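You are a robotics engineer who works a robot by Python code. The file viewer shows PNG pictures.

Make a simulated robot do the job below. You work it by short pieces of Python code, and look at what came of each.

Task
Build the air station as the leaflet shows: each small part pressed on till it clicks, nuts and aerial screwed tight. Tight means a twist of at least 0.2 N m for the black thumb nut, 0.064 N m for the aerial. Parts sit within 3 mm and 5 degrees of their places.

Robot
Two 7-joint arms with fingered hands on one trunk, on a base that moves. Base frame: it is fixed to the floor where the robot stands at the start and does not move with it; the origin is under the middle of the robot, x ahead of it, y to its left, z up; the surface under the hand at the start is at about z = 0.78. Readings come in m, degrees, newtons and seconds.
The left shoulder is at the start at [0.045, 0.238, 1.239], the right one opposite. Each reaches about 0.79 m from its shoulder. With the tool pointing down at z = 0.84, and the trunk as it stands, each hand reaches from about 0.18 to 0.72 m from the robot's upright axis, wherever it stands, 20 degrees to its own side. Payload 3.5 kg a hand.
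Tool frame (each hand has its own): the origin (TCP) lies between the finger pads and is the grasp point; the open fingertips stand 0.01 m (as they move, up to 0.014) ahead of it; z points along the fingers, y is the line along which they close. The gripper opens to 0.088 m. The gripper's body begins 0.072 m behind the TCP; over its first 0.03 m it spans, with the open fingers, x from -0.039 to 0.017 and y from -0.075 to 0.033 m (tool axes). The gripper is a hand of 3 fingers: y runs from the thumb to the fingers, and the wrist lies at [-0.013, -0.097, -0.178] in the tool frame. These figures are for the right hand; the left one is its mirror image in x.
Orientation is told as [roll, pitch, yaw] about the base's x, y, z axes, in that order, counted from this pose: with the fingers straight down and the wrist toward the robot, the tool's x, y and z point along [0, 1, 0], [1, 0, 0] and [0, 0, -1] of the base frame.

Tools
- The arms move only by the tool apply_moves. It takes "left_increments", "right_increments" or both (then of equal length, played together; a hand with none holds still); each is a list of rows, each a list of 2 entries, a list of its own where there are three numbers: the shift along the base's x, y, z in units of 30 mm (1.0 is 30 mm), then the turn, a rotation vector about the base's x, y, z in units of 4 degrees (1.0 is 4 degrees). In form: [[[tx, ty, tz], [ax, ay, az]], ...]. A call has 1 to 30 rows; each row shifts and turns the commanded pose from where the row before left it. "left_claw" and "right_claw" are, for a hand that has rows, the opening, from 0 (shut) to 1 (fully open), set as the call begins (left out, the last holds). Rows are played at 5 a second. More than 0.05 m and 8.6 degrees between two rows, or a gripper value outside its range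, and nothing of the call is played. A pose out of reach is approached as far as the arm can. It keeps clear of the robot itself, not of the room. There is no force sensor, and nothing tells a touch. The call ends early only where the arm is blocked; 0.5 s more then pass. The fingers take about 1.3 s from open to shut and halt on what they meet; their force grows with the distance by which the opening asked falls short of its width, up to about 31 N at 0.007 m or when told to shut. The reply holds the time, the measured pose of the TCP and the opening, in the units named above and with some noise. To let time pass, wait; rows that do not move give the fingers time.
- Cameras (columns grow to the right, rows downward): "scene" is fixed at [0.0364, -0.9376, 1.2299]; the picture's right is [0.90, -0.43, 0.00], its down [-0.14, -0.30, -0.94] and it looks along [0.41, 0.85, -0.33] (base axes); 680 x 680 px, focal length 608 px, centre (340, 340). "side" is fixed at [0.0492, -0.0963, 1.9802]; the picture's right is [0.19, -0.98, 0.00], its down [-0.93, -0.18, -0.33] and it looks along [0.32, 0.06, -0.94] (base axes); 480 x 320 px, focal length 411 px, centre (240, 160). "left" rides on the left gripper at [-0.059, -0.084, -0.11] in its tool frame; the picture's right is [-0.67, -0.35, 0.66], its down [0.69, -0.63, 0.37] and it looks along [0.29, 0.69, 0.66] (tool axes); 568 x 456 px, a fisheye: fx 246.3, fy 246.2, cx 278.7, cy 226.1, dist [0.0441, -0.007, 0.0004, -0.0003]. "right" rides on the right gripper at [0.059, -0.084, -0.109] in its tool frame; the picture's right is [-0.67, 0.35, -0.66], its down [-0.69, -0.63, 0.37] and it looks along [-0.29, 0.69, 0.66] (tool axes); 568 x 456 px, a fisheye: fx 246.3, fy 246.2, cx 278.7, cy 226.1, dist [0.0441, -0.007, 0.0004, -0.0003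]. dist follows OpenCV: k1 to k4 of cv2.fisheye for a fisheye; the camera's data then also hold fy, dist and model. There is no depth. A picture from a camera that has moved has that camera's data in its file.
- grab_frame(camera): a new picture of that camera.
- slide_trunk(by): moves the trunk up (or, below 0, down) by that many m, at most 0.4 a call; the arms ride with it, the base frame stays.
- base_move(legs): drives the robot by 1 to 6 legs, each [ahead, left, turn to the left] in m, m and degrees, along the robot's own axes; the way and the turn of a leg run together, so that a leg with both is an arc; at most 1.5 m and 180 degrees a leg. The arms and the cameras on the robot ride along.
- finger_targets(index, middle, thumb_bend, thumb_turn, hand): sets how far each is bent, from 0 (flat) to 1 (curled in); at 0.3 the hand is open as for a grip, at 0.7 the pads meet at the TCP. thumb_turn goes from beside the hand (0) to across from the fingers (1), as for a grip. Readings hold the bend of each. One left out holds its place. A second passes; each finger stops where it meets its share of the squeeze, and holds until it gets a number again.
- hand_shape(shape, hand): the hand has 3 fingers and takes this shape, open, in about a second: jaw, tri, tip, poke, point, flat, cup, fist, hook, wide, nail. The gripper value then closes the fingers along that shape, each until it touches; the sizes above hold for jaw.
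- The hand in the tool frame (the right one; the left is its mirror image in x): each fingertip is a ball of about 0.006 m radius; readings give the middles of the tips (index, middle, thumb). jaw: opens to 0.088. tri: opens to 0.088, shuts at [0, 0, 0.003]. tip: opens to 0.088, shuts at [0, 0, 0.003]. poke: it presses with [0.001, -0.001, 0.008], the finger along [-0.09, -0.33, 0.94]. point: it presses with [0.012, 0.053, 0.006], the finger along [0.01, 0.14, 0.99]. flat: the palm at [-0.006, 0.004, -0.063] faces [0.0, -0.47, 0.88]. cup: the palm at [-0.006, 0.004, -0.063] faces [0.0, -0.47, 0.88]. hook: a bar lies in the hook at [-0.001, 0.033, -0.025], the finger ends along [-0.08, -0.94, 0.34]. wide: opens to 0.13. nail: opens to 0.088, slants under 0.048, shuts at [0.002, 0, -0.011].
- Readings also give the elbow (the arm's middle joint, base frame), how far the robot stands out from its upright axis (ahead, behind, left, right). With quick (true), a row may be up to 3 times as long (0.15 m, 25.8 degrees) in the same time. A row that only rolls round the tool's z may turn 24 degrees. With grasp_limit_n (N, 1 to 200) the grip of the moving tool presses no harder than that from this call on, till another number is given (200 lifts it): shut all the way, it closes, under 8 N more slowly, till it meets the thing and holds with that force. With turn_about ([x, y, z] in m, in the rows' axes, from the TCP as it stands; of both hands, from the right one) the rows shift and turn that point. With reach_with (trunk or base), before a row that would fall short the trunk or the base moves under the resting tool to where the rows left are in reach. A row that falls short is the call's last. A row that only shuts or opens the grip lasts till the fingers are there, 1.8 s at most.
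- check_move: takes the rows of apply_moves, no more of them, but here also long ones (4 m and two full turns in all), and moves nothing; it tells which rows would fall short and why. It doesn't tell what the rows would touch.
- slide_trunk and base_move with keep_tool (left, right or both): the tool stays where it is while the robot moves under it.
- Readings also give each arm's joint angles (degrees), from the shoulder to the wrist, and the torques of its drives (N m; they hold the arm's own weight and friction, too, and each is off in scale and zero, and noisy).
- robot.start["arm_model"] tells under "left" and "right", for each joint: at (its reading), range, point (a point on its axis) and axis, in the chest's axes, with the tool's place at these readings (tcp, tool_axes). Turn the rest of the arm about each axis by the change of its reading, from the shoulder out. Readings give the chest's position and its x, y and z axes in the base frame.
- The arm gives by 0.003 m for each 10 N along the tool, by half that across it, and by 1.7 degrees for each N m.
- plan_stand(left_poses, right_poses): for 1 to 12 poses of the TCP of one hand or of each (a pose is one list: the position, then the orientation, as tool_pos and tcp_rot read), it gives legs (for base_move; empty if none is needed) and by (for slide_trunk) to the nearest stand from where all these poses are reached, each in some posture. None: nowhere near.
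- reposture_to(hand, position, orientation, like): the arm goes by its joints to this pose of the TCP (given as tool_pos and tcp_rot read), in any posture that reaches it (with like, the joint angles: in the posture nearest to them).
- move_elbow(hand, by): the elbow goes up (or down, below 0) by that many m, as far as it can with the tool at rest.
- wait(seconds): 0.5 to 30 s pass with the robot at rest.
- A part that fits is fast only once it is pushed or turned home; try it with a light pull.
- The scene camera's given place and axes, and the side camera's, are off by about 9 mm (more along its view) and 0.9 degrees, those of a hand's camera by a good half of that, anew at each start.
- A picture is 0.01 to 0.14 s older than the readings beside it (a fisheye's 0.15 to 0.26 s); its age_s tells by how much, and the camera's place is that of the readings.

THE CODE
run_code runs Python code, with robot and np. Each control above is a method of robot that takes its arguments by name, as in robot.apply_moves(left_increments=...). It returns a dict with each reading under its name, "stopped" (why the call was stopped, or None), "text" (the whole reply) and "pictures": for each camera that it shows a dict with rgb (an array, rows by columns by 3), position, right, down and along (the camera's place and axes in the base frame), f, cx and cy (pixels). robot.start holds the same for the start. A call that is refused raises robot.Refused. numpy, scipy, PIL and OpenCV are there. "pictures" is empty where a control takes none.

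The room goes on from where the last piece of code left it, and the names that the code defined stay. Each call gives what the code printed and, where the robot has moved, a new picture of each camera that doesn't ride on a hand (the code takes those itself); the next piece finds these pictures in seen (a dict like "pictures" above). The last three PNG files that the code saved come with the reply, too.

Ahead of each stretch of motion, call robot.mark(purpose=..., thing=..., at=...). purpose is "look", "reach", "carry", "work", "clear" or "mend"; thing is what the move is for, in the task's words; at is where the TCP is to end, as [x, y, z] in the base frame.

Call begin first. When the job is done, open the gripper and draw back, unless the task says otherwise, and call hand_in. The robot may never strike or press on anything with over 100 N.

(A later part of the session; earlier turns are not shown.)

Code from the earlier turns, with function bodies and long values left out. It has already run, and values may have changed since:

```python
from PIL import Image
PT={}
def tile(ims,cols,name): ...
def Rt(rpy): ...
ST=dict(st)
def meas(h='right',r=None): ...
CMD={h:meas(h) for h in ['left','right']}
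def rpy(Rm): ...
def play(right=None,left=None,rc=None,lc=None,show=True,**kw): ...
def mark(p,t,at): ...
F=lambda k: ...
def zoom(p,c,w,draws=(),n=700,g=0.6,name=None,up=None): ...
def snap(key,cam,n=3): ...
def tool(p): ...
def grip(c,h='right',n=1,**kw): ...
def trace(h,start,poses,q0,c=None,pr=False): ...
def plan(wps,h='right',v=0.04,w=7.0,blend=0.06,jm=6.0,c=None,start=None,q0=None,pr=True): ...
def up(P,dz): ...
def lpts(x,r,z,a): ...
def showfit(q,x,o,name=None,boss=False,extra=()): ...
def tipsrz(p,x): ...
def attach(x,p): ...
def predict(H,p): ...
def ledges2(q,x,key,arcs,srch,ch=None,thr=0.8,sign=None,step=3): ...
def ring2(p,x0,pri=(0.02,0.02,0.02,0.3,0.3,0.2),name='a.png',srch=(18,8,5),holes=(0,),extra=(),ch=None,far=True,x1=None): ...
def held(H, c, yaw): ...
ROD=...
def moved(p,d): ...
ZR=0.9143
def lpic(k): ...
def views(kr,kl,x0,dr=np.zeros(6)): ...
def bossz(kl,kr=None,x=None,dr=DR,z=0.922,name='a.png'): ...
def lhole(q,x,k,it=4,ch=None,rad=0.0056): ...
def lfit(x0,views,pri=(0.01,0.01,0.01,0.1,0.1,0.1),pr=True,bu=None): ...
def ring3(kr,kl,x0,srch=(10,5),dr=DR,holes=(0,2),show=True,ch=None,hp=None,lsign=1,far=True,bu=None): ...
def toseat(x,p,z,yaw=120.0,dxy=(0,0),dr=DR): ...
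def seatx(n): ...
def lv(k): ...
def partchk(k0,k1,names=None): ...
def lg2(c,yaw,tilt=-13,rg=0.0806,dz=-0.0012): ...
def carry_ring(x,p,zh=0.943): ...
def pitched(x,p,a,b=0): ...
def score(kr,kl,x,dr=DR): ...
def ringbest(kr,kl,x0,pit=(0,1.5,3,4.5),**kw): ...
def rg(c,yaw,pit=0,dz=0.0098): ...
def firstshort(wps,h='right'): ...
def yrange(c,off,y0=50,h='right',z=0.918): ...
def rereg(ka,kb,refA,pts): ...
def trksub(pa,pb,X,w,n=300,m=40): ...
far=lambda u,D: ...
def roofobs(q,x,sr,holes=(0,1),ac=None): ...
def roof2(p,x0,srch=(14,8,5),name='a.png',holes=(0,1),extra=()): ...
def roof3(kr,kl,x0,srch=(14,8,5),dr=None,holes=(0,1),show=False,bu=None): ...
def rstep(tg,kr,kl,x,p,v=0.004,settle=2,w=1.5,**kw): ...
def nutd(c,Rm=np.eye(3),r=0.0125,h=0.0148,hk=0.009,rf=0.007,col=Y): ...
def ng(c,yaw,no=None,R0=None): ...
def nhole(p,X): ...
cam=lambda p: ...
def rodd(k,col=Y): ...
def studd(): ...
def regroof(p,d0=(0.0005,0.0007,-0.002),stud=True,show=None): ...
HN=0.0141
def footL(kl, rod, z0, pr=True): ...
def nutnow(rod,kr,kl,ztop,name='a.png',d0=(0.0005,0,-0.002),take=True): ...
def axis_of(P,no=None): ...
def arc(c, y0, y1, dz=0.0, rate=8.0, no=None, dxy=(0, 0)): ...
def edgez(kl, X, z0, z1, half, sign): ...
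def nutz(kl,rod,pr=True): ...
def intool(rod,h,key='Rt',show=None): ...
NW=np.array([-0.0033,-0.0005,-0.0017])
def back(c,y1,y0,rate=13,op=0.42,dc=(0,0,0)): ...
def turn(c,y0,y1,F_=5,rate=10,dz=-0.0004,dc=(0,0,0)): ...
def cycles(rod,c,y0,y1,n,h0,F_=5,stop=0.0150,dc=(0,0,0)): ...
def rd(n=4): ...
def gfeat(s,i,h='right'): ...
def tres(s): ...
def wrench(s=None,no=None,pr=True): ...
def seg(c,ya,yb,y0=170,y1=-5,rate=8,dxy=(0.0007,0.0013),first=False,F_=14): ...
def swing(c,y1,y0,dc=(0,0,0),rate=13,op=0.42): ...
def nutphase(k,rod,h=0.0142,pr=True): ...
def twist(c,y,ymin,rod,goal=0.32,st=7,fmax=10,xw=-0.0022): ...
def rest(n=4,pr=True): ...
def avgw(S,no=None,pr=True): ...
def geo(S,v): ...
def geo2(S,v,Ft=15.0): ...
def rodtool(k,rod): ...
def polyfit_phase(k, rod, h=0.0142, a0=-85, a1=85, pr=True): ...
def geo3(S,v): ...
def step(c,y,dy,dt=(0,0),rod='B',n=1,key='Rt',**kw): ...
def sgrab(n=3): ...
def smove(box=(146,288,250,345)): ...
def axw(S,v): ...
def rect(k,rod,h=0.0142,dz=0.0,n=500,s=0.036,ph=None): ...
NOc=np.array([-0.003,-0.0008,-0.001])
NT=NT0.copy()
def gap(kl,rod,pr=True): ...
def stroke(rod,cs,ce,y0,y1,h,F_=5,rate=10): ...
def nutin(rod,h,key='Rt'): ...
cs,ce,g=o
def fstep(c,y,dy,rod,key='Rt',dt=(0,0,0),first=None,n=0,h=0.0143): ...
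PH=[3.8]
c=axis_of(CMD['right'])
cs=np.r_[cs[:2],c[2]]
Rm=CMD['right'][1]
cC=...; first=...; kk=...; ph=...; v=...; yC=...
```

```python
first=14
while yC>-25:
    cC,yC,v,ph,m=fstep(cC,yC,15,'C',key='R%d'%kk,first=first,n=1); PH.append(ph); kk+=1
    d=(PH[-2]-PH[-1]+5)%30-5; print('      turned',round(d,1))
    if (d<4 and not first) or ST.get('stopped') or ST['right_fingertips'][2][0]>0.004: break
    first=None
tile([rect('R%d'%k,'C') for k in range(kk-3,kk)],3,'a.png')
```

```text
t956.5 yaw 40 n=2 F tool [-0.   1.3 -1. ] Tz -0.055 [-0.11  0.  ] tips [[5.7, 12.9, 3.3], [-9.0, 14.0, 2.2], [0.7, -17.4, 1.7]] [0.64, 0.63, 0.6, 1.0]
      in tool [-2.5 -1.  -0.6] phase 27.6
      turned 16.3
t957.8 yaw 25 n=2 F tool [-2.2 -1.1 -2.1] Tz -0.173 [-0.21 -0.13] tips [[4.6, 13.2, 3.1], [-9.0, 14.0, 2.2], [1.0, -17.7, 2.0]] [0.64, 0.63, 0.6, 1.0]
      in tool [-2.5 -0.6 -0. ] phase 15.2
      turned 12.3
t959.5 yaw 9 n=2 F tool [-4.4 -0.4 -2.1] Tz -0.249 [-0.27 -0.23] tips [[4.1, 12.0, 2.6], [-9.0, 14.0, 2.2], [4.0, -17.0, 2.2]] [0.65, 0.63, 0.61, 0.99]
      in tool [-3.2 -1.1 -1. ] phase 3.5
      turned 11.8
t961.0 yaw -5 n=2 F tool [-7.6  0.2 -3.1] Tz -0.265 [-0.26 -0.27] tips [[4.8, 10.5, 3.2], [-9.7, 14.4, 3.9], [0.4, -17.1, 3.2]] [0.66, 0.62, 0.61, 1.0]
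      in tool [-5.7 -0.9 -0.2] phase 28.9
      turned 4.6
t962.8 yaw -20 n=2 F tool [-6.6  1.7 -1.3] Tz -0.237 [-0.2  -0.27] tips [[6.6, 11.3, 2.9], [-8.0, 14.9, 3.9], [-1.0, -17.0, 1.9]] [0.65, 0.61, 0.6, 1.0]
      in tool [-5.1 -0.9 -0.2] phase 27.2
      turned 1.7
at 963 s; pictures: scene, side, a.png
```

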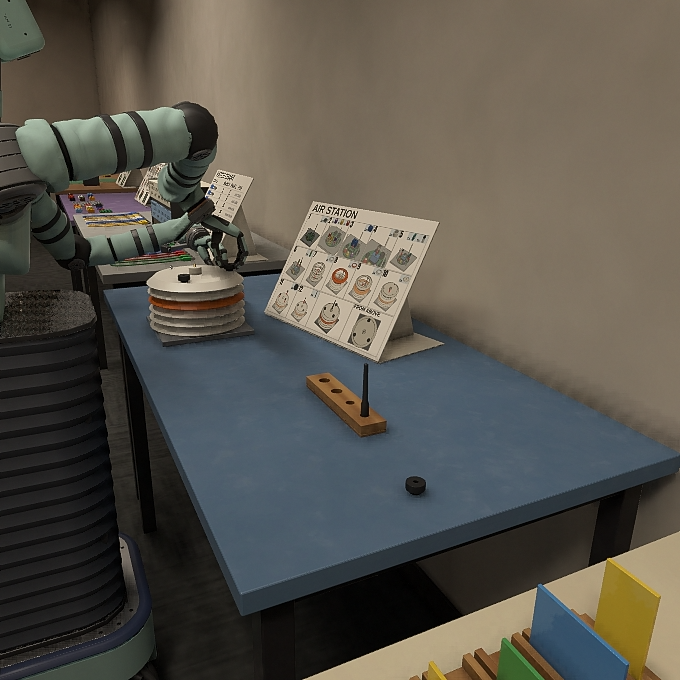

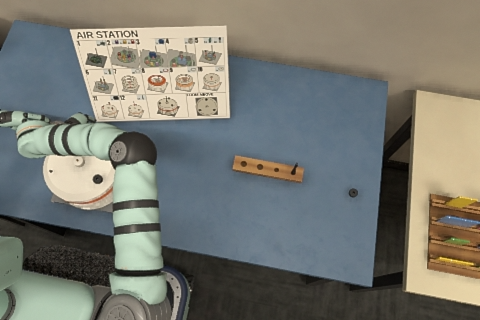

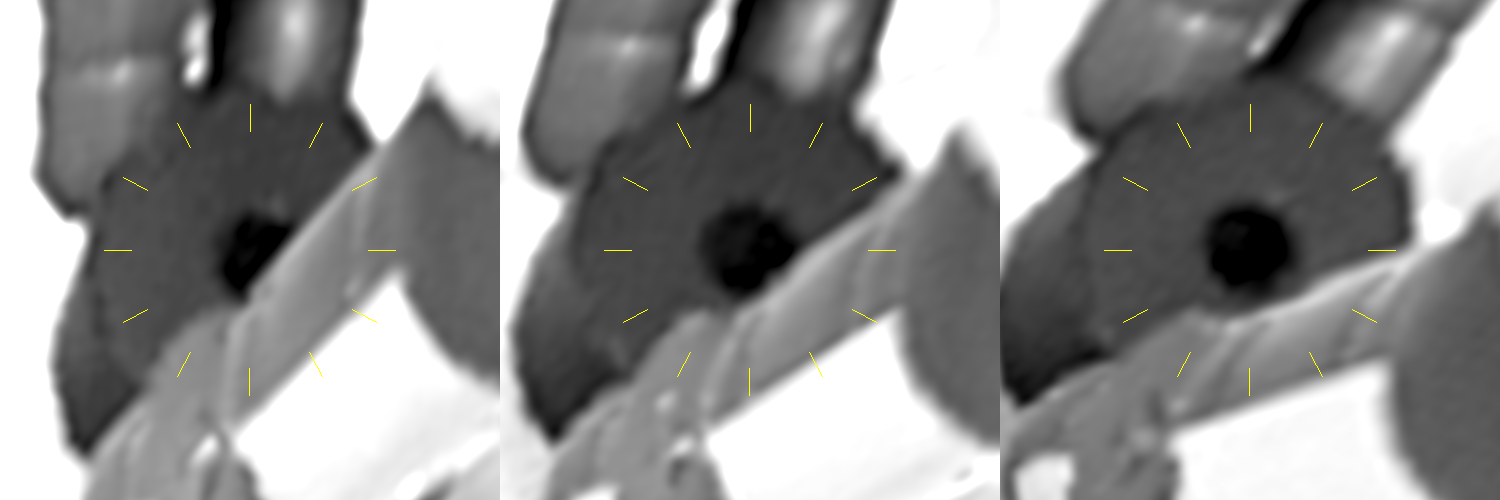

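```python
c=axis_of(CMD['right']); swing(c,yC,40,dc=np.r_[(cs-ce)[:2]*60/180,-0.0008]); yC=40
snap('R%d'%kk,'right',n=5); v,ph=nutphase('R%d'%kk,'C'); PH.append(ph); polyfit_phase('R%d'%kk,'C',a1=5); kb=kk; kk+=1
Rm=CMD['right'][1]; cC=axis_of(CMD['right'])+Rm@np.r_[0.8*(v[:2]-[-0.004,-0.0008]),0]
SREF=sgrab(4)
cC,yC,v,ph,m=fstep(cC,yC,14,'C',key='R%d'%kk,first=200,n=1); kk+=1
for dt in (0.001,0.0012):
    if ST['right_fingertips'][2][0]>0.005 or np.hypot(*m[:2])>12: break
    cC,yC,v,ph,m=fstep(cC,yC,9,'C',key='R%d'%kk,dt=(dt,0,0),n=2); kk+=1; print('      rod',(rodtool('R%d'%(kk-1),'C')*1000).round(1))
smove()
tile([rect('R%d'%k,'C') for k in (kb,kb+1,kk-1)],3,'a.png')
```

```text
in tool [-3.3 -0.9 -1.2] phase 0.5 amp 0.17
R269 phase 0.5 amp 0.17 r 12.49 n 82
t967.1 yaw 26 n=2 F tool [-6.3  0.2 -1.8] Tz -0.259 [-0.27 -0.25] tips [[5.0, 10.6, 2.3], [-7.2, 14.8, 3.1], [0.1, -15.0, 3.0]] [0.66, 0.63, 0.6, 1.0]
      in tool [-6.   0.3 -1.8] phase 28.2
t968.9 yaw 17 n=3 F tool [-6.3 -0.  -3. ] Tz -0.379 [-0.41 -0.39 -0.34] tips [[5.5, 9.8, 1.8], [-7.5, 16.4, 2.8], [-0.7, -15.1, 2.2]] [0.68, 0.62, 0.6, 1.0]
      in tool [-6.2  0.1 -3. ] phase 27.0
      rod [-6.8 -0.3 -2.9]
t971.2 yaw 8 n=3 F tool [-12.6 -11.2  -3. ] Tz -0.201 [-0.24 -0.21 -0.15] tips [[4.9, 4.4, 1.9], [-6.7, 11.1, 4.0], [8.9, 3.2, -2.2]] [0.71, 0.65, 0.74, 0.98]
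      in tool [-9.6 -4.4 -0.7] phase 1.4
      rod [-9.6 -4.6 -0.6]
   station shift in scene picture, mm [ 0.16 -0.05]
at 971 s; pictures: scene, side, a.png
```

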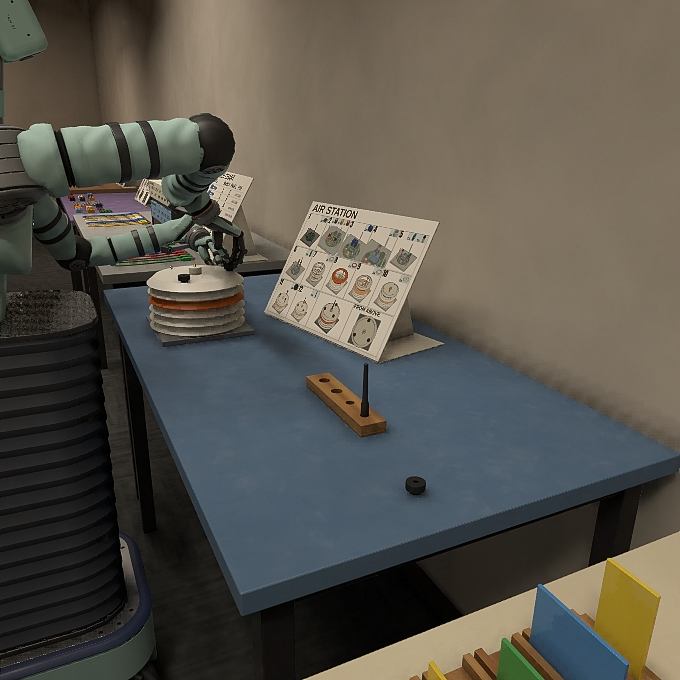

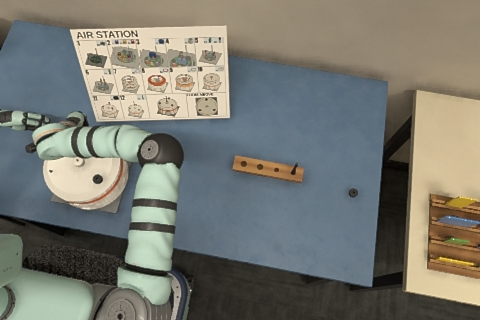

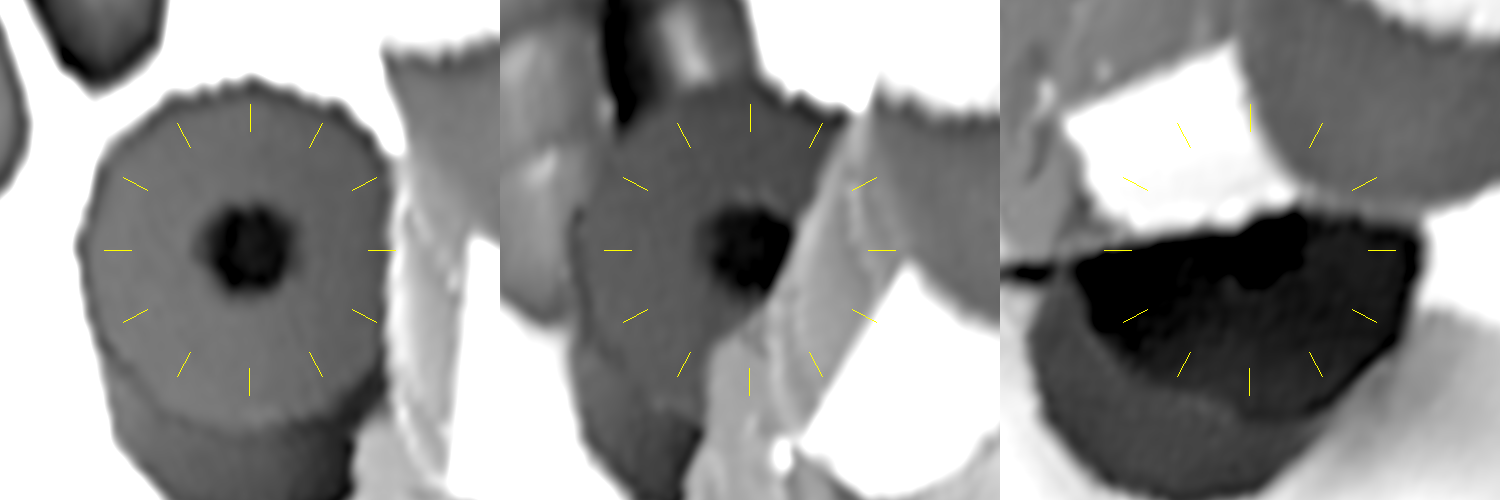

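```python
p0,R0_=CMD['right']; mark('clear','thumb nut 2',p0+[0,0,0.02])
ex=R0_[:,0]
play(right=[(p0+ex*0.003,R0_),(p0+ex*0.007+[0,0,0.002],R0_),(p0+ex*0.008+[0,0,0.008],R0_),(p0+ex*0.008+[0,0,0.016],R0_),(p0+ex*0.008+[0,0,0.02],R0_),(p0+ex*0.008+[0,0,0.02],R0_)],rc=0.45,grasp_limit_n=200)
snap('R%d'%kk,'right',n=5); nutphase('R%d'%kk,'C'); polyfit_phase('R%d'%kk,'C',a1=40); kk+=1
snap('L173','left'); nutz('L173','C'); nutz('L173','B'); smove()
tile([rect('R%d'%(kk-1),'C'),zoom(lpic('L173'),np.array([0.36,0.39,0.915]),0.2,(),n=1000,g=0.6)['rgb'][250:750]],2,'a.png') if False else None
im=np.hstack([rect('R%d'%(kk-1),'C'),zoom(lpic('L173'),np.array([0.36,0.39,0.915]),0.2,(),n=1000,g=0.6)['rgb'][250:750]]); Image.fromarray(im).save('a.png')
```

```text
t972.8 right [0.4137 0.4123 0.9405] [0.  0.  7.8] err mm [ 1.2 -1.7  3.8] w 0.0406 q [108, 22, -90, 95, 85, -87, 122] el [0.3, 0.11, 1.2]
    in tool [-12.6  -1.2  17.5] phase 0.1 amp 0.23
R273 phase 27.3 amp 0.16 r 13.87 n 101
L173 top 921.92 roofline 907.23 diff 14.69
L173 top 921.79 roofline 907.23 diff 14.56
   station shift in scene picture, mm [0.06 0.04]
at 973 s; pictures: scene, side, a.png
```

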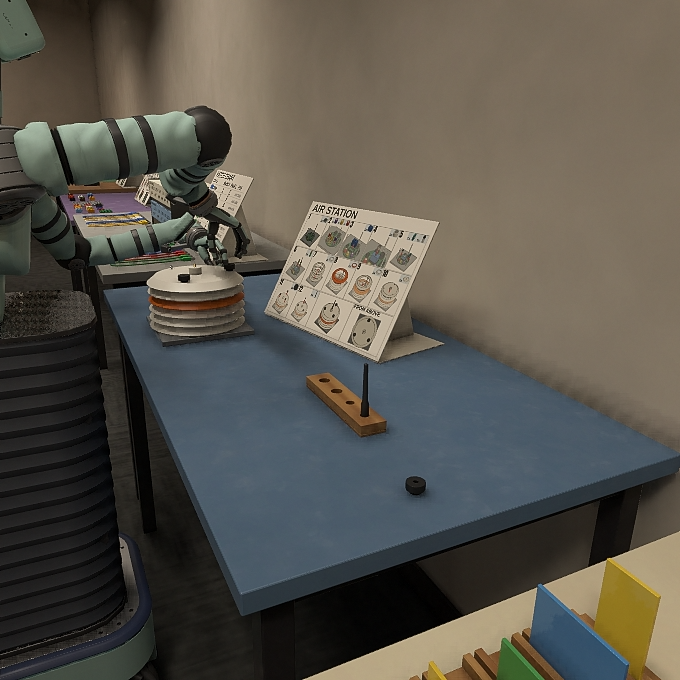

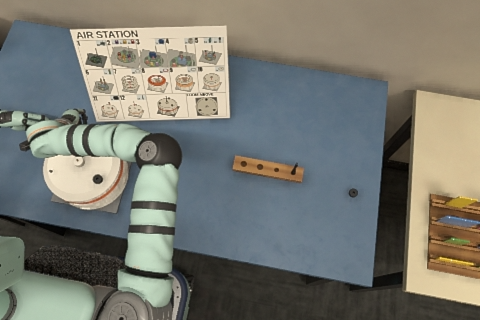

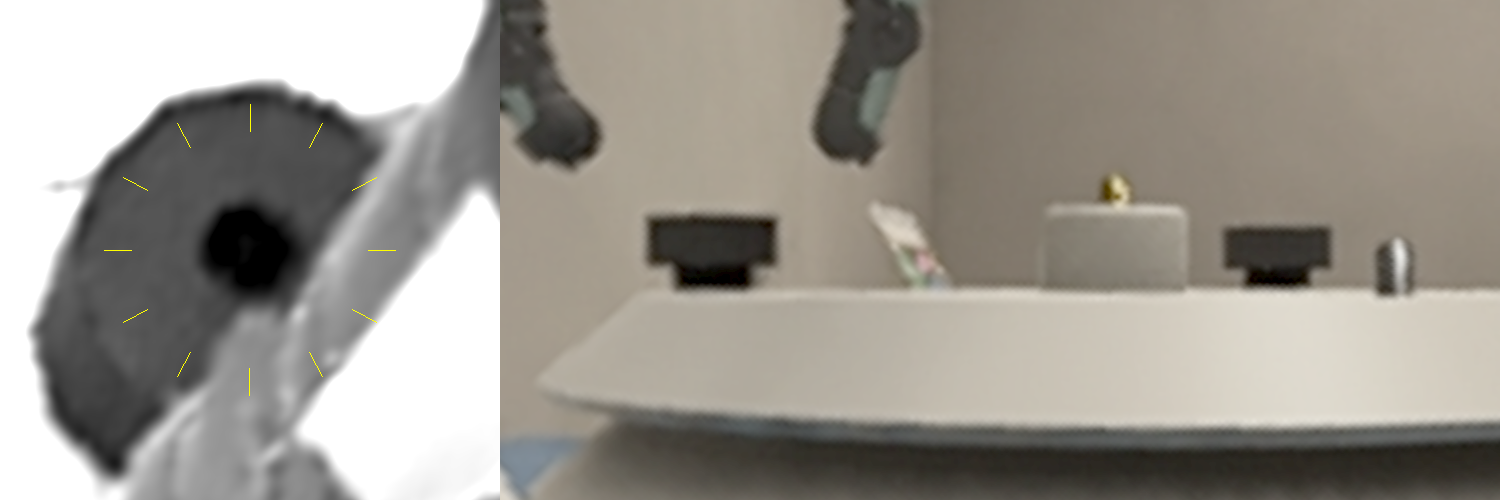

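```python
CMD['right']=(CMD['right'][0]+[0.0005,0,0.004],CMD['right'][1])
X3=np.array(PT['nut3'])+[-0.001,0,0]; G=ng(X3,-72)
wps=[up(CMD['right'],0.02),ng((0.41,0.12,0.965),-15),ng((0.425,-0.29,0.925),-65),up(G,0.06),up(G,0.024)]
print(firstshort(wps))
s=plan(wps,v=0.042,w=8,blend=0.03,jm=7.5)
print(np.array([np.r_[x[0],rpy(x[1])[2]] for x in s]).round(3)[::3])
if firstshort(wps)[0] is None and plan.err<0.001:
    mark('reach','thumb nut 3',G[0]); play(right=s+[s[-1]],rc=0.45)
    snap('R274','right'); p=F('R274'); t,Rm=tool(p); c=nhole(p,X3); print(c,(c-X3)*1000,'in tool',(Rm.T@(c-t)*1000).round(1))
    tile([zoom(p,X3,0.09,nutd(c,np.eye(3),h=HN,rf=0.0076),n=625,g=0.6)['im']],1,'a.png')
```

```text
(None, '')
rows 25 q2 max 95 q range [72, 22, -105, 52, 79, -90, 95] [109, 95, -90, 126, 92, -48, 131] end [72, 77, -105, 52, 92, -48, 95] ikerr 0.0001 elbow z min 1.14 end el [ 0.16 -0.17  1.14]
[[  0.413   0.412   0.954   7.951]
 [  0.412   0.309   0.962  -0.262]
 [  0.412   0.185   0.963 -10.074]
 [  0.414   0.061   0.957 -22.467]
 [  0.419  -0.062   0.945 -37.46 ]
 [  0.424  -0.186   0.933 -52.45 ]
 [  0.428  -0.293   0.917 -65.408]
 [  0.43   -0.356   0.865 -70.754]
 [  0.43   -0.37    0.818 -72.   ]]
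t979.1 right [ 0.4303 -0.3718  0.8181] [  0.1  -0.2 -72.1] err mm [-0.1 -1.9  0.2] w 0.0406 q [72, 78, -104, 54, 90, -49, 97] el [0.16, -0.18, 1.14]
[ 0.4278 -0.3701  0.7955] [ 0.5299 -0.104   0.    ] in tool [-2.1 -2.8 22.6]
at 979 s; pictures: scene, side, a.png
```

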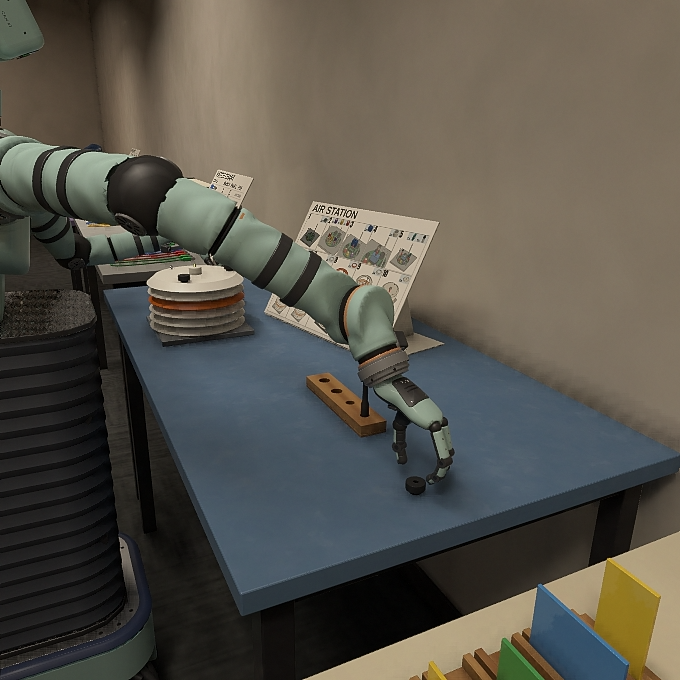

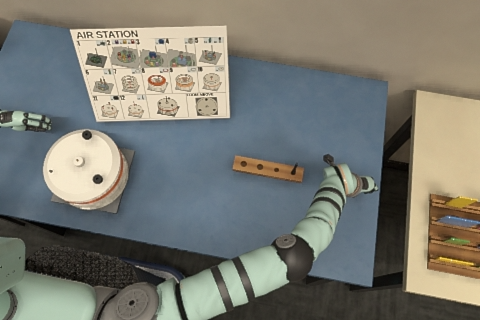

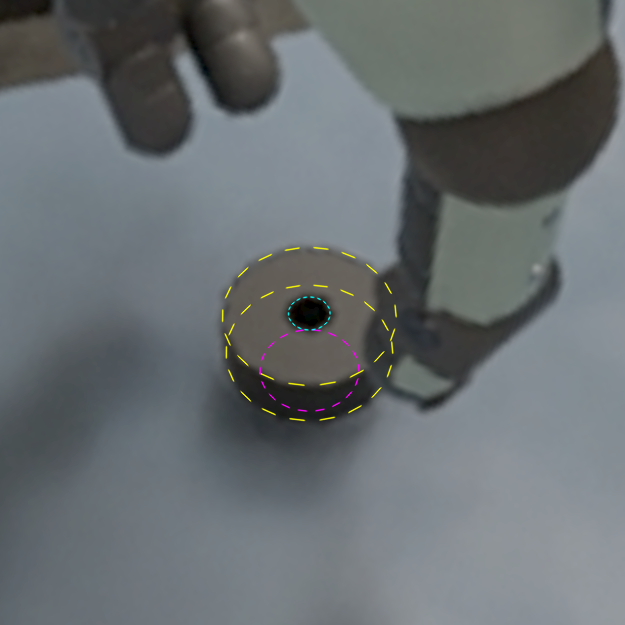

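```python
G=ng(c+[-0.0004,0.0005,-0.0005],-72); mark('reach','thumb nut 3',G[0])
play(right=[up(G,0.014),up(G,0.005),up(G,0.001),G],show=False)
grip(0.0,grasp_limit_n=3)
snap('R275','right'); p=F('R275'); t,Rm=tool(p); c2=nhole(p,c); print(c2,(c2-c)*1000,'in tool',(Rm.T@(c2-t)*1000).round(1),ST['right_fingertips'])
tile([zoom(p,c,0.07,nutd(c2,np.eye(3),h=HN,rf=0.0076),n=625,g=0.6)['im']],1,'a.png')
T=ROD['A']*[1,1,0]+[0,0,ZR+HN]
for ya in (170,160,150):
    P=ng(T,ya,NOc)
    wps=[up(CMD['right'],0.06),ng((0.42,-0.29,0.93),-60),ng((0.40,0.10,0.965),40),ng(T+[0.012,-0.04,0.033],ya-15),up(P,0.010)]
    print(ya,firstshort(wps)); s=plan(wps,v=0.045,w=8.4,blend=0.03,jm=10)
```

```text
t981.8 right [ 0.4314 -0.3705  0.7943] [  0.1  -0.2 -72.1] err mm [ 0.9 -1.   0.9] w 0.0198 q [69, 75, -104, 50, 90, -46, 97] el [0.17, -0.17, 1.12]
[ 0.4276 -0.3716  0.7955] [-0.2378 -1.5165  0.    ] in tool [-3.9  0.  -0.9] [[0.0065, 0.0142, 0.0045], [-0.0095, 0.0156, 0.0029], [-0.0001, -0.0181, 0.0012]]
170 (None, '')
rows 34 q2 max 102 q range [69, -1, -104, 50, 75, -122, -53] [96, 102, -63, 123, 153, -41, 102] end [93, -1, -63, 55, 153, -122, -53] ikerr 0.0001 elbow z min 1.11 end el [0.27 0.2  1.11]
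160 (None, '')
rows 33 q2 max 102 q range [69, 4, -104, 50, 75, -107, -52] [96, 102, -68, 123, 151, -41, 102] end [94, 4, -68, 61, 151, -107, -52] ikerr 0.0001 elbow z min 1.11 end el [0.28 0.18 1.11]
150 (None, '')
rows 32 q2 max 102 q range [69, 9, -104, 50, 75, -94, -49] [97, 102, -73, 123, 149, -42, 102] end [95, 9, -73, 68, 149, -94, -49] ikerr 0.0001 elbow z min 1.13 end el [0.29 0.16 1.13]
at 982 s; pictures: scene, side, a.png
```

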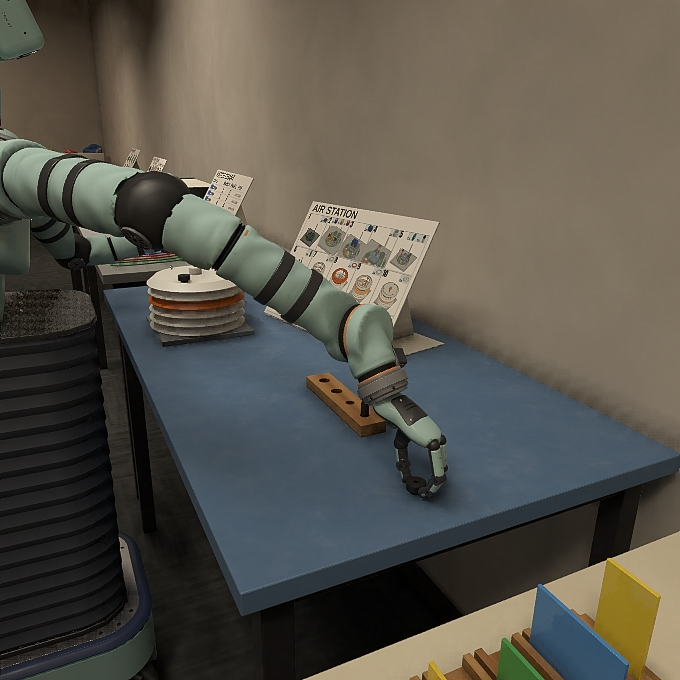

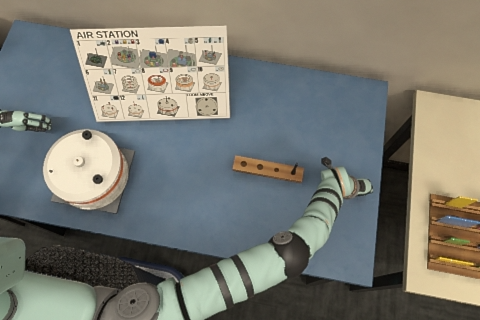

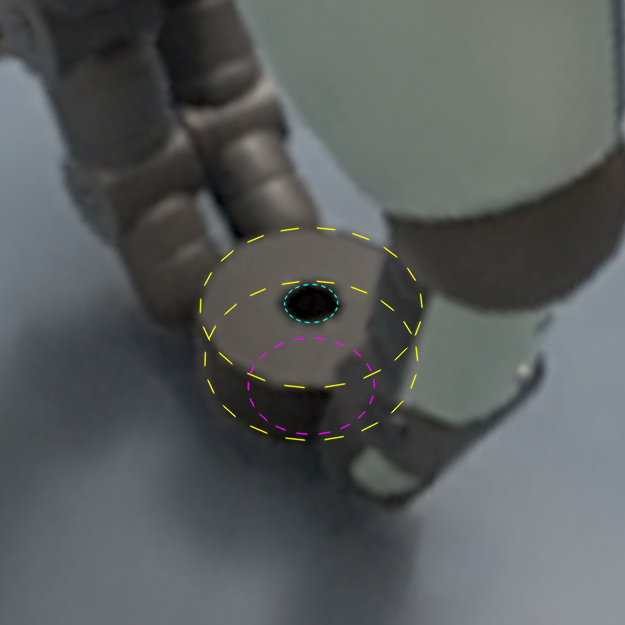

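```python
P=ng(T,165,NOc); mark('carry','thumb nut 3',P[0])
p0,R0_=CMD['right']; play(right=[up(CMD['right'],0.008),up(CMD['right'],0.028),up(CMD['right'],0.055),(p0+[0,0.004,0.075],Rt((0,0,-66)))],show=False)
wps=[ng((0.42,-0.29,0.93),-48),ng((0.40,0.10,0.965),52),ng(T+[0.012,-0.04,0.033],152),up(P,0.010)]
print(firstshort(wps)); s=plan(wps,v=0.045,w=8.5,blend=0.03,jm=10)
play(right=s+([s[-1]] if len(s)!=30 else []))
c,d,p=nutnow('A','R276','L174',None)
```

```text
(None, '')
rows 30 q2 max 103 q range [78, 1, -104, 58, 79, -115, -53] [95, 103, -65, 119, 152, -39, 92] end [93, 1, -65, 58, 151, -115, -53] ikerr 0.0001 elbow z min 1.11 end el [0.28 0.19 1.11]
t990.2 right [0.2962 0.4639 0.938 ] [  0.   -0.3 164.7] err mm [ 0.4 -0.9  0.6] w 0.0189 q [96, 4, -70, 60, 155, -110, -55] el [0.28, 0.18, 1.13]
reg mm [ 0.2 -0.6 -0.6] n 38 med 0.66 | nut-rod mm [ 0.4 -0.7] z 0.9396 in tool [-3.4 -0.8 -1.6]
at 990 s; pictures: scene, side, a.png
```

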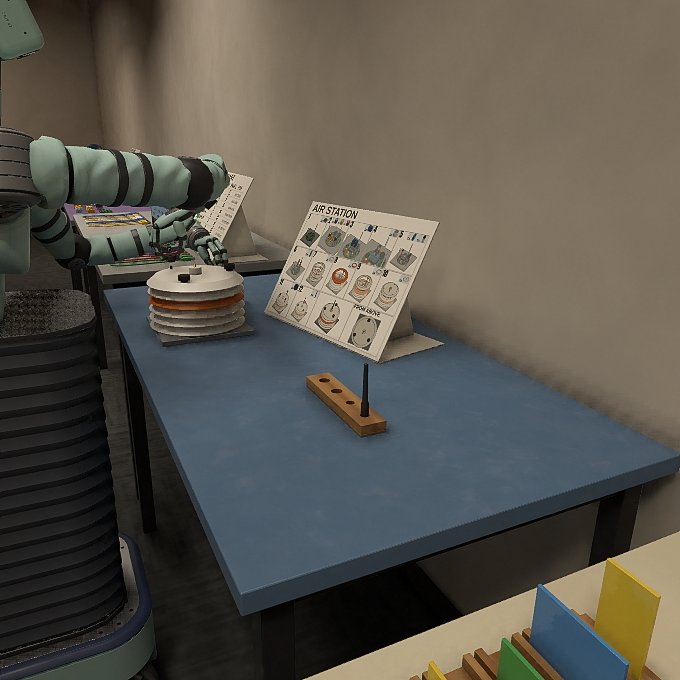

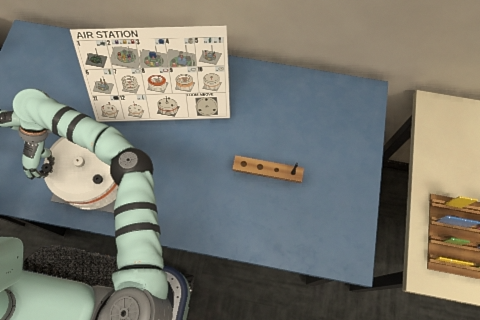

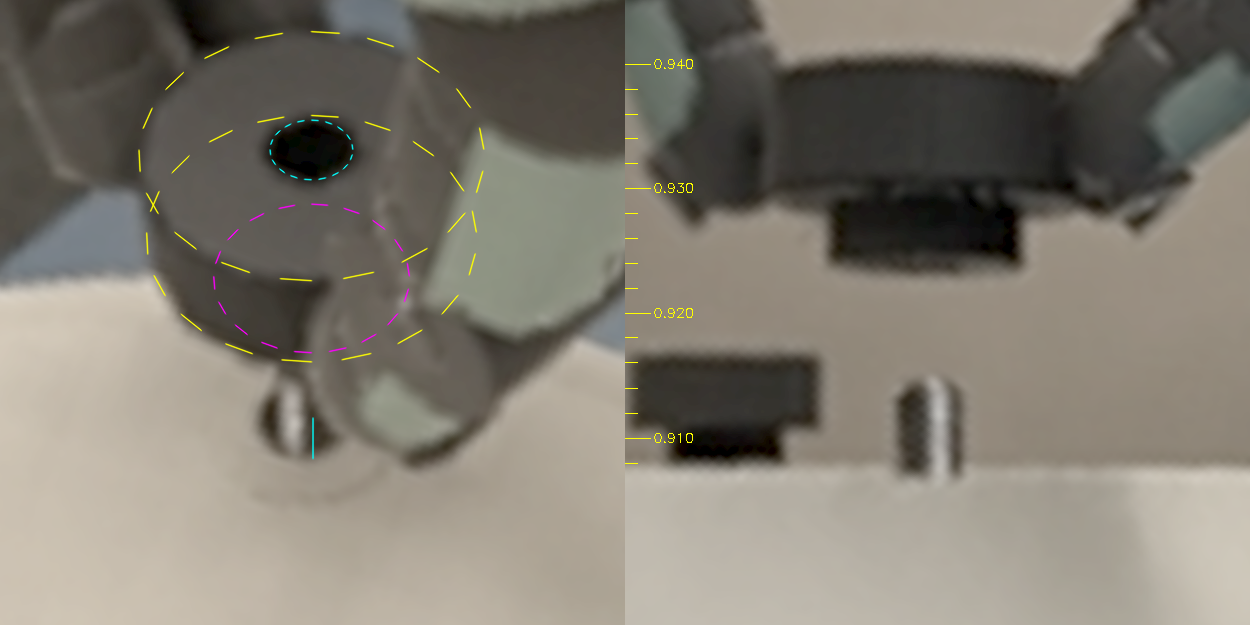

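```python
print(lpic('L174')['position'])
p0,R0_=CMD['right']; e=np.array([-0.0003,-0.0007,0])
play(right=[(p0+e-[0,0,z],R0_) for z in (0.004,0.008,0.0105,0.0125,0.0132,0.0132)]); wrench()
c,d,p=nutnow('A','R277','L175',0.9256); gap('L175','A'); nutz('L175','A')
```

```text
[0.3374 0.6642 0.909 ]
t991.5 right [0.2958 0.4642 0.9266] [  0.   -0.3 164.7] err mm [0.3 0.1 2.4] w 0.0183 q [94, 4, -71, 60, 153, -109, -56] el [0.28, 0.18, 1.11]
t991.5 yaw 165 hand on thing: F [ 1.5 -1.7  0.5] T [-0.01  0.    0.09] +-0.06
reg mm [ 2.8 -2.7 -2.2] n 34 med 0.73 | nut-rod mm [ 2.6 -1.6] z 0.9256 in tool [-5.  -0.4 -1.4]
L175 bottom-roof 3.66 top-roof 19.50 roof 907.31
L175 top 926.71 roofline 907.31 diff 19.41
at 992 s; pictures: scene, side, a.png
```

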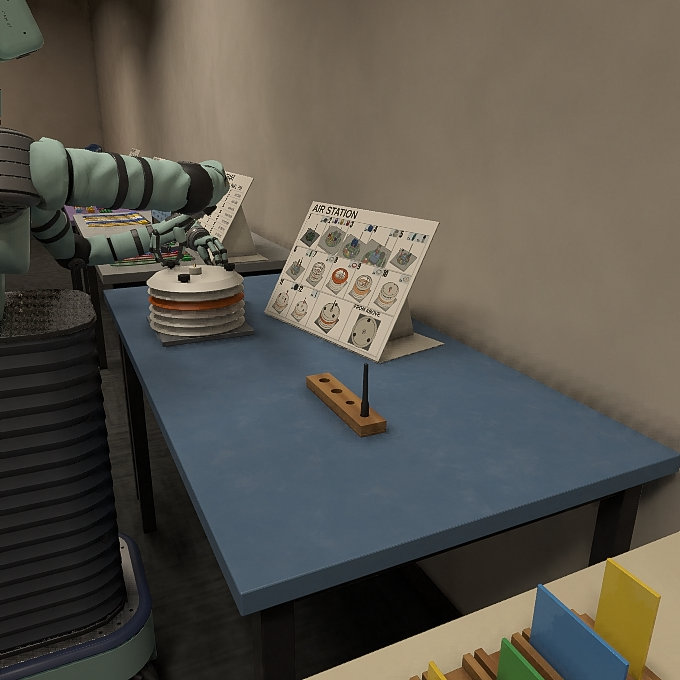

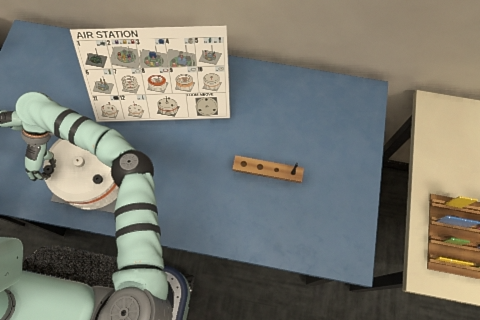

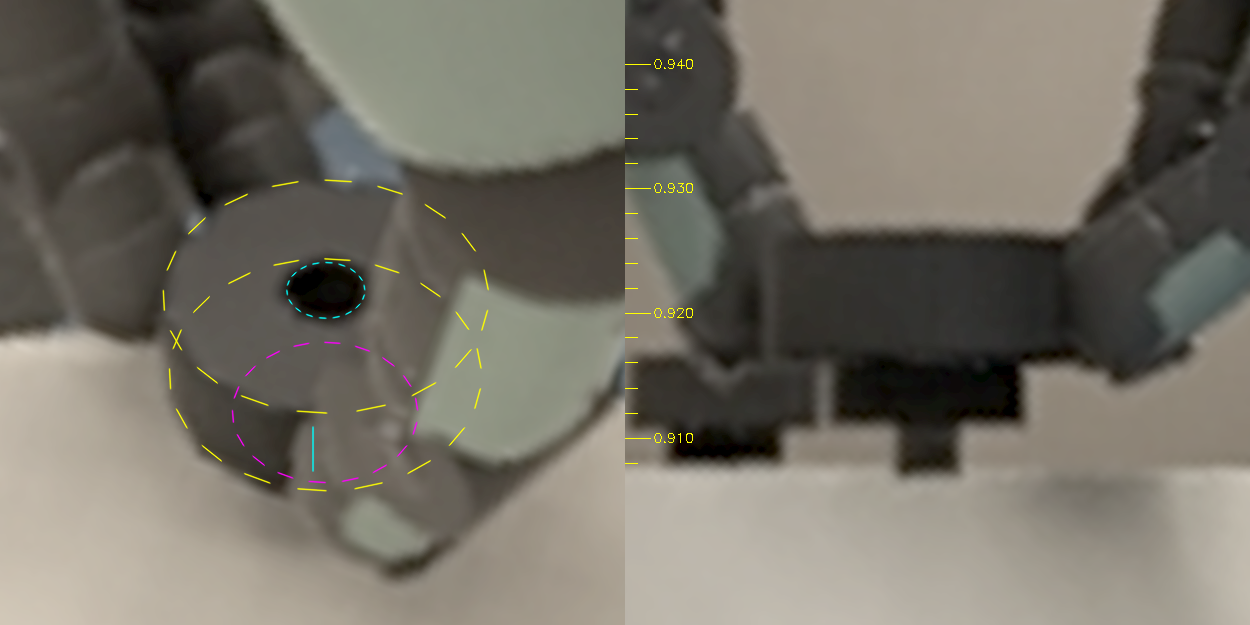

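```python
Rm=CMD['right'][1]; c0=axis_of(CMD['right']); cs=c0+Rm@np.array([-0.0013,0,0])
for ye in (-15,-10,-5):
    s=arc(cs,165,ye,-0.0006,rate=10,dxy=(0.0012,0.0008)); Q,E=trace('right',CMD['right'],s,ST['right_joint angles'],None); print(ye,firstshort(s[1::2]),Q[-1].round(),E[:,0].max(),E[:,3].max())
```

```text
-15 (None, '') [ 116.    2.  -92.   91.  107. -109.  166.] 9.904786051015531e-06 1.2107327034562252
-10 (None, '') [ 114.    3.  -91.   94.  103. -109.  162.] 1.0276245973106745e-05 1.2021177068598925
-5 (None, '') [ 112.    5.  -90.   96.   99. -108.  157.] 8.630576432796098e-05 1.1954971642060683
at 992 s; pictures: scene, side
```

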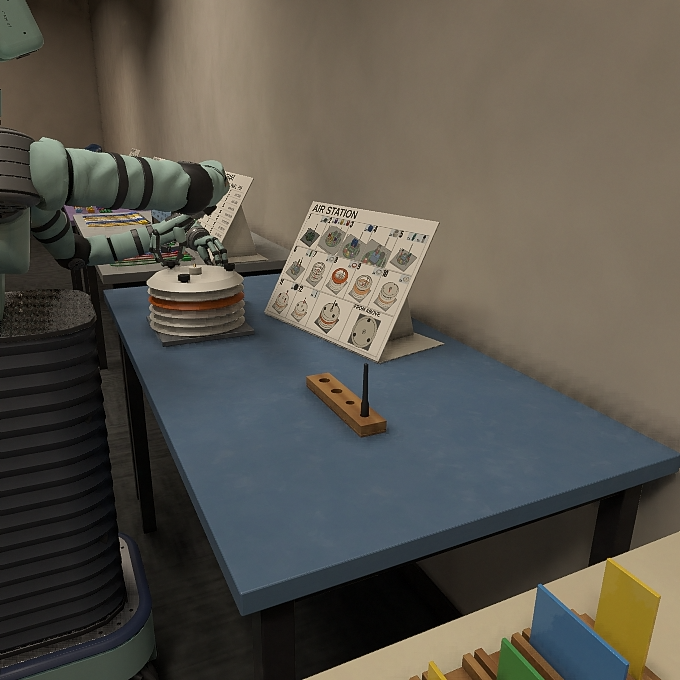

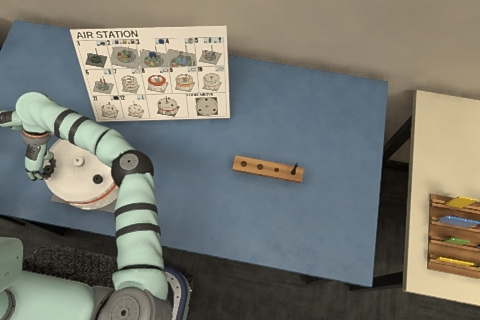

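```python
mark('work','thumb nut 3',ng(cs,-12,NT)[0])
s=arc(cs,165,-12,-0.0006,rate=10,dxy=(0.0012,0.0008))
play(right=[ng(cs,165,NT)]+s+[s[-1]],rc=0.0,grasp_limit_n=5); w=wrench(); ce=axis_of(CMD['right'])
c,d,p=nutnow('A','R278','L176',0.9252); gap('L176','A'); nutz('L176','A')
```

```text
t996.0 right [0.3003 0.4701 0.9262] [  0.2  -0.3 -12.5] err mm [ 0.3 -0.   2.6] w 0.0177 q [121, 2, -95, 93, 106, -102, 163] el [0.26, 0.22, 1.24]
t996.0 yaw -12 hand on thing: F [1.7 0.4 1.4] T [-0.02 -0.   -0.07] +-0.07
reg mm [ 0.2  0.6 -2.2] n 101 med 0.72 | nut-rod mm [ 0.3 -0.1] z 0.9252 in tool [-3.7 -1.9 -0.9]
L176 bottom-roof 3.20 top-roof 19.00 roof 907.01
L176 top 925.94 roofline 907.01 diff 18.93
at 996 s; pictures: scene, side, a.png
```

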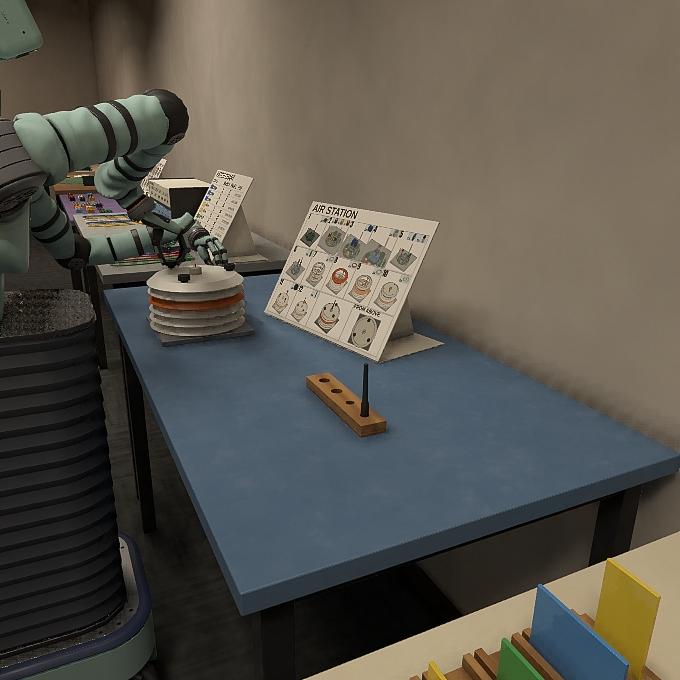

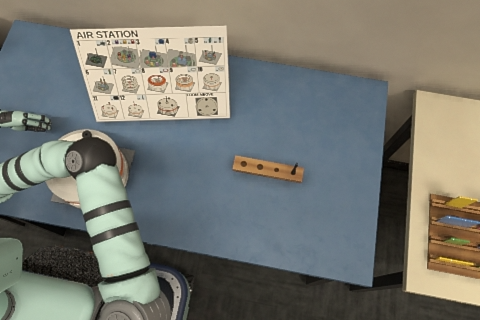

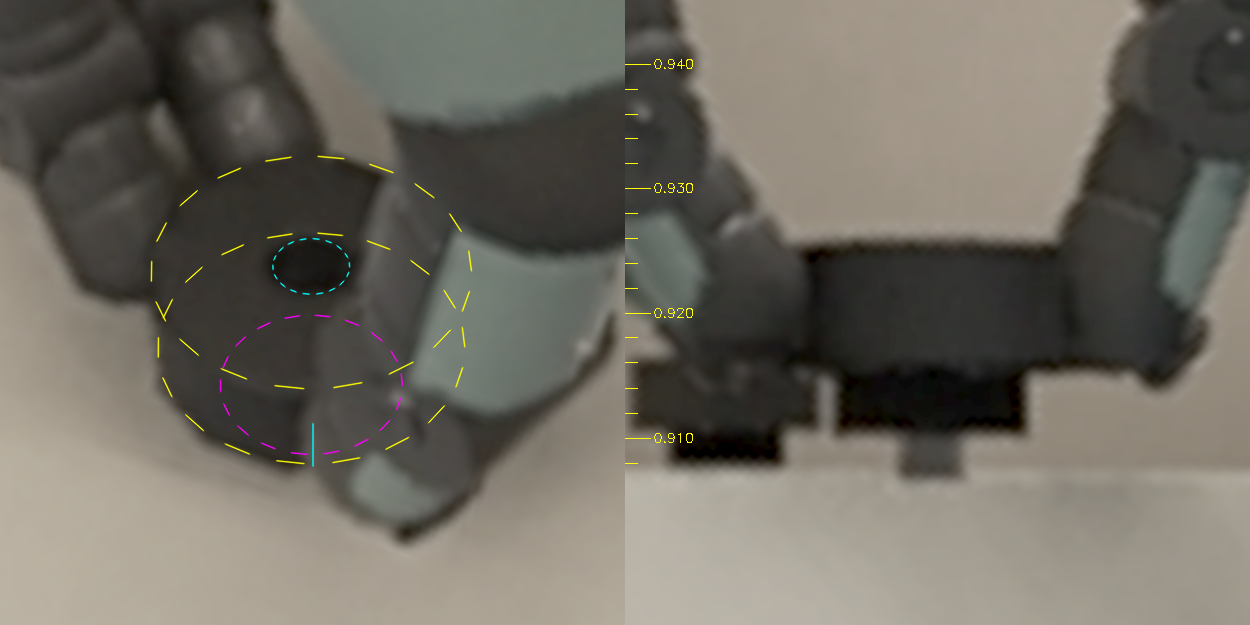

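```python
def nutin(rod,h,key='Rt',zt=-0.0012):
    snap(key,'right'); p=F(key); t,Rm=tool(p); c=nhole(p,t+Rm@np.r_[NW[:2],zt]); return Rm.T@(c-t),Rm
def strokeA(cs,ce,h,y0=165,y1=-12):
    o=stroke('A',cs,ce,y0,y1,h)
    if o is None: return None
    cs,ce,g=o; hh=nutz('Lt','A',pr=False); top=0.9252+(hh-0.01893); ez=ST['right_tool_pos'][2]-top-0.0004; dz=-np.clip(0.5*ez,-0.0007,0.0007)
    print('     nutz %.2f tcp-top %.1f'%(hh*1000,(ST['right_tool_pos'][2]-top)*1000))
    return cs+[0,0,dz],ce+[0,0,dz],hh
cs=np.r_[cs[:2],ce[2]]; ce=ce-0.00025*np.r_[w[:2],0]; h=0.01893
for i in range(7):
    o=strokeA(cs,ce,h)
    if o is None or ST.get('stopped'): break
    cs,ce,h2=o; adv=h-h2; h=h2
    if adv<0.0003 or h<0.0157 or ST['right_elbow'][2]>1.30: break
print(cs,ce,h)
snap('L177','left'); ql=zoom(lpic('L177'),ROD['A']+[0,0,0.915],0.05,(),n=625,g=0.6); tile([ql['rgb'],zoom(F('Rt'),ROD['A']+[0,0,0.92],0.07,(),n=625,g=0.6)['im']],2,'a.png')
```

```text
t1004.9 start in tool [-2.8 -0.2 -1.2] end F [-0.9 -4.3  2.5] Tz -0.03 gap 2.77 top 18.56 el z 1.20 q7 165 [ 5.7 -9.4 -1.1]
     nutz 18.47 tcp-top 1.1
t1013.3 start in tool [-3.7  0.1 -1.2] end F [ 3.4 -1.4  2. ] Tz -0.09 gap 2.35 top 18.04 el z 1.21 q7 165 [  5.7 -10.4  -0.3]
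     nutz 17.95 tcp-top 1.4
t1022.3 start in tool [-3.1 -0.8 -1.2] end F [2.7 2.1 2.1] Tz -0.10 gap 1.80 top 17.47 el z 1.22 q7 164 [  4.9 -10.   -0.4]
     nutz 17.41 tcp-top 1.4
t1031.1 start in tool [-3.3  0.1 -1.2] end F [ 1.2 -2.4  2.3] Tz -0.10 gap 1.27 top 17.04 el z 1.22 q7 163 [ 4.6 -9.1  0.3]
     nutz 16.99 tcp-top 3.0
t1040.0 start in tool [-2.4 -1.5 -1.2] end F [-0.9  1.  -1. ] Tz -0.12 gap 0.68 top 16.52 el z 1.23 q7 164 [ 5.  -8.8 -0.7]
     nutz 16.45 tcp-top 1.0
t1049.3 start in tool [-3.8 -0.7 -1.2] end F [-0.6 -2.8  1.7] Tz -0.04 gap 0.50 top 15.98 el z 1.23 q7 163 [ 5.1 -8.7  0.5]
     nutz 15.93 tcp-top 1.4
t1058.4 start in tool [-2.4 -1.3 -1.2] end F [ 0.1  1.4 -1.1] Tz 0.00 gap 0.38 top 15.51 el z 1.23 q7 163 [ 5.3 -9.6  0.6]
     nutz 15.48 tcp-top 2.4
[0.2976 0.4662 0.9182] [0.2969 0.4696 0.9182] 0.01547859884885927
at 1058 s; pictures: scene, side, a.png
```

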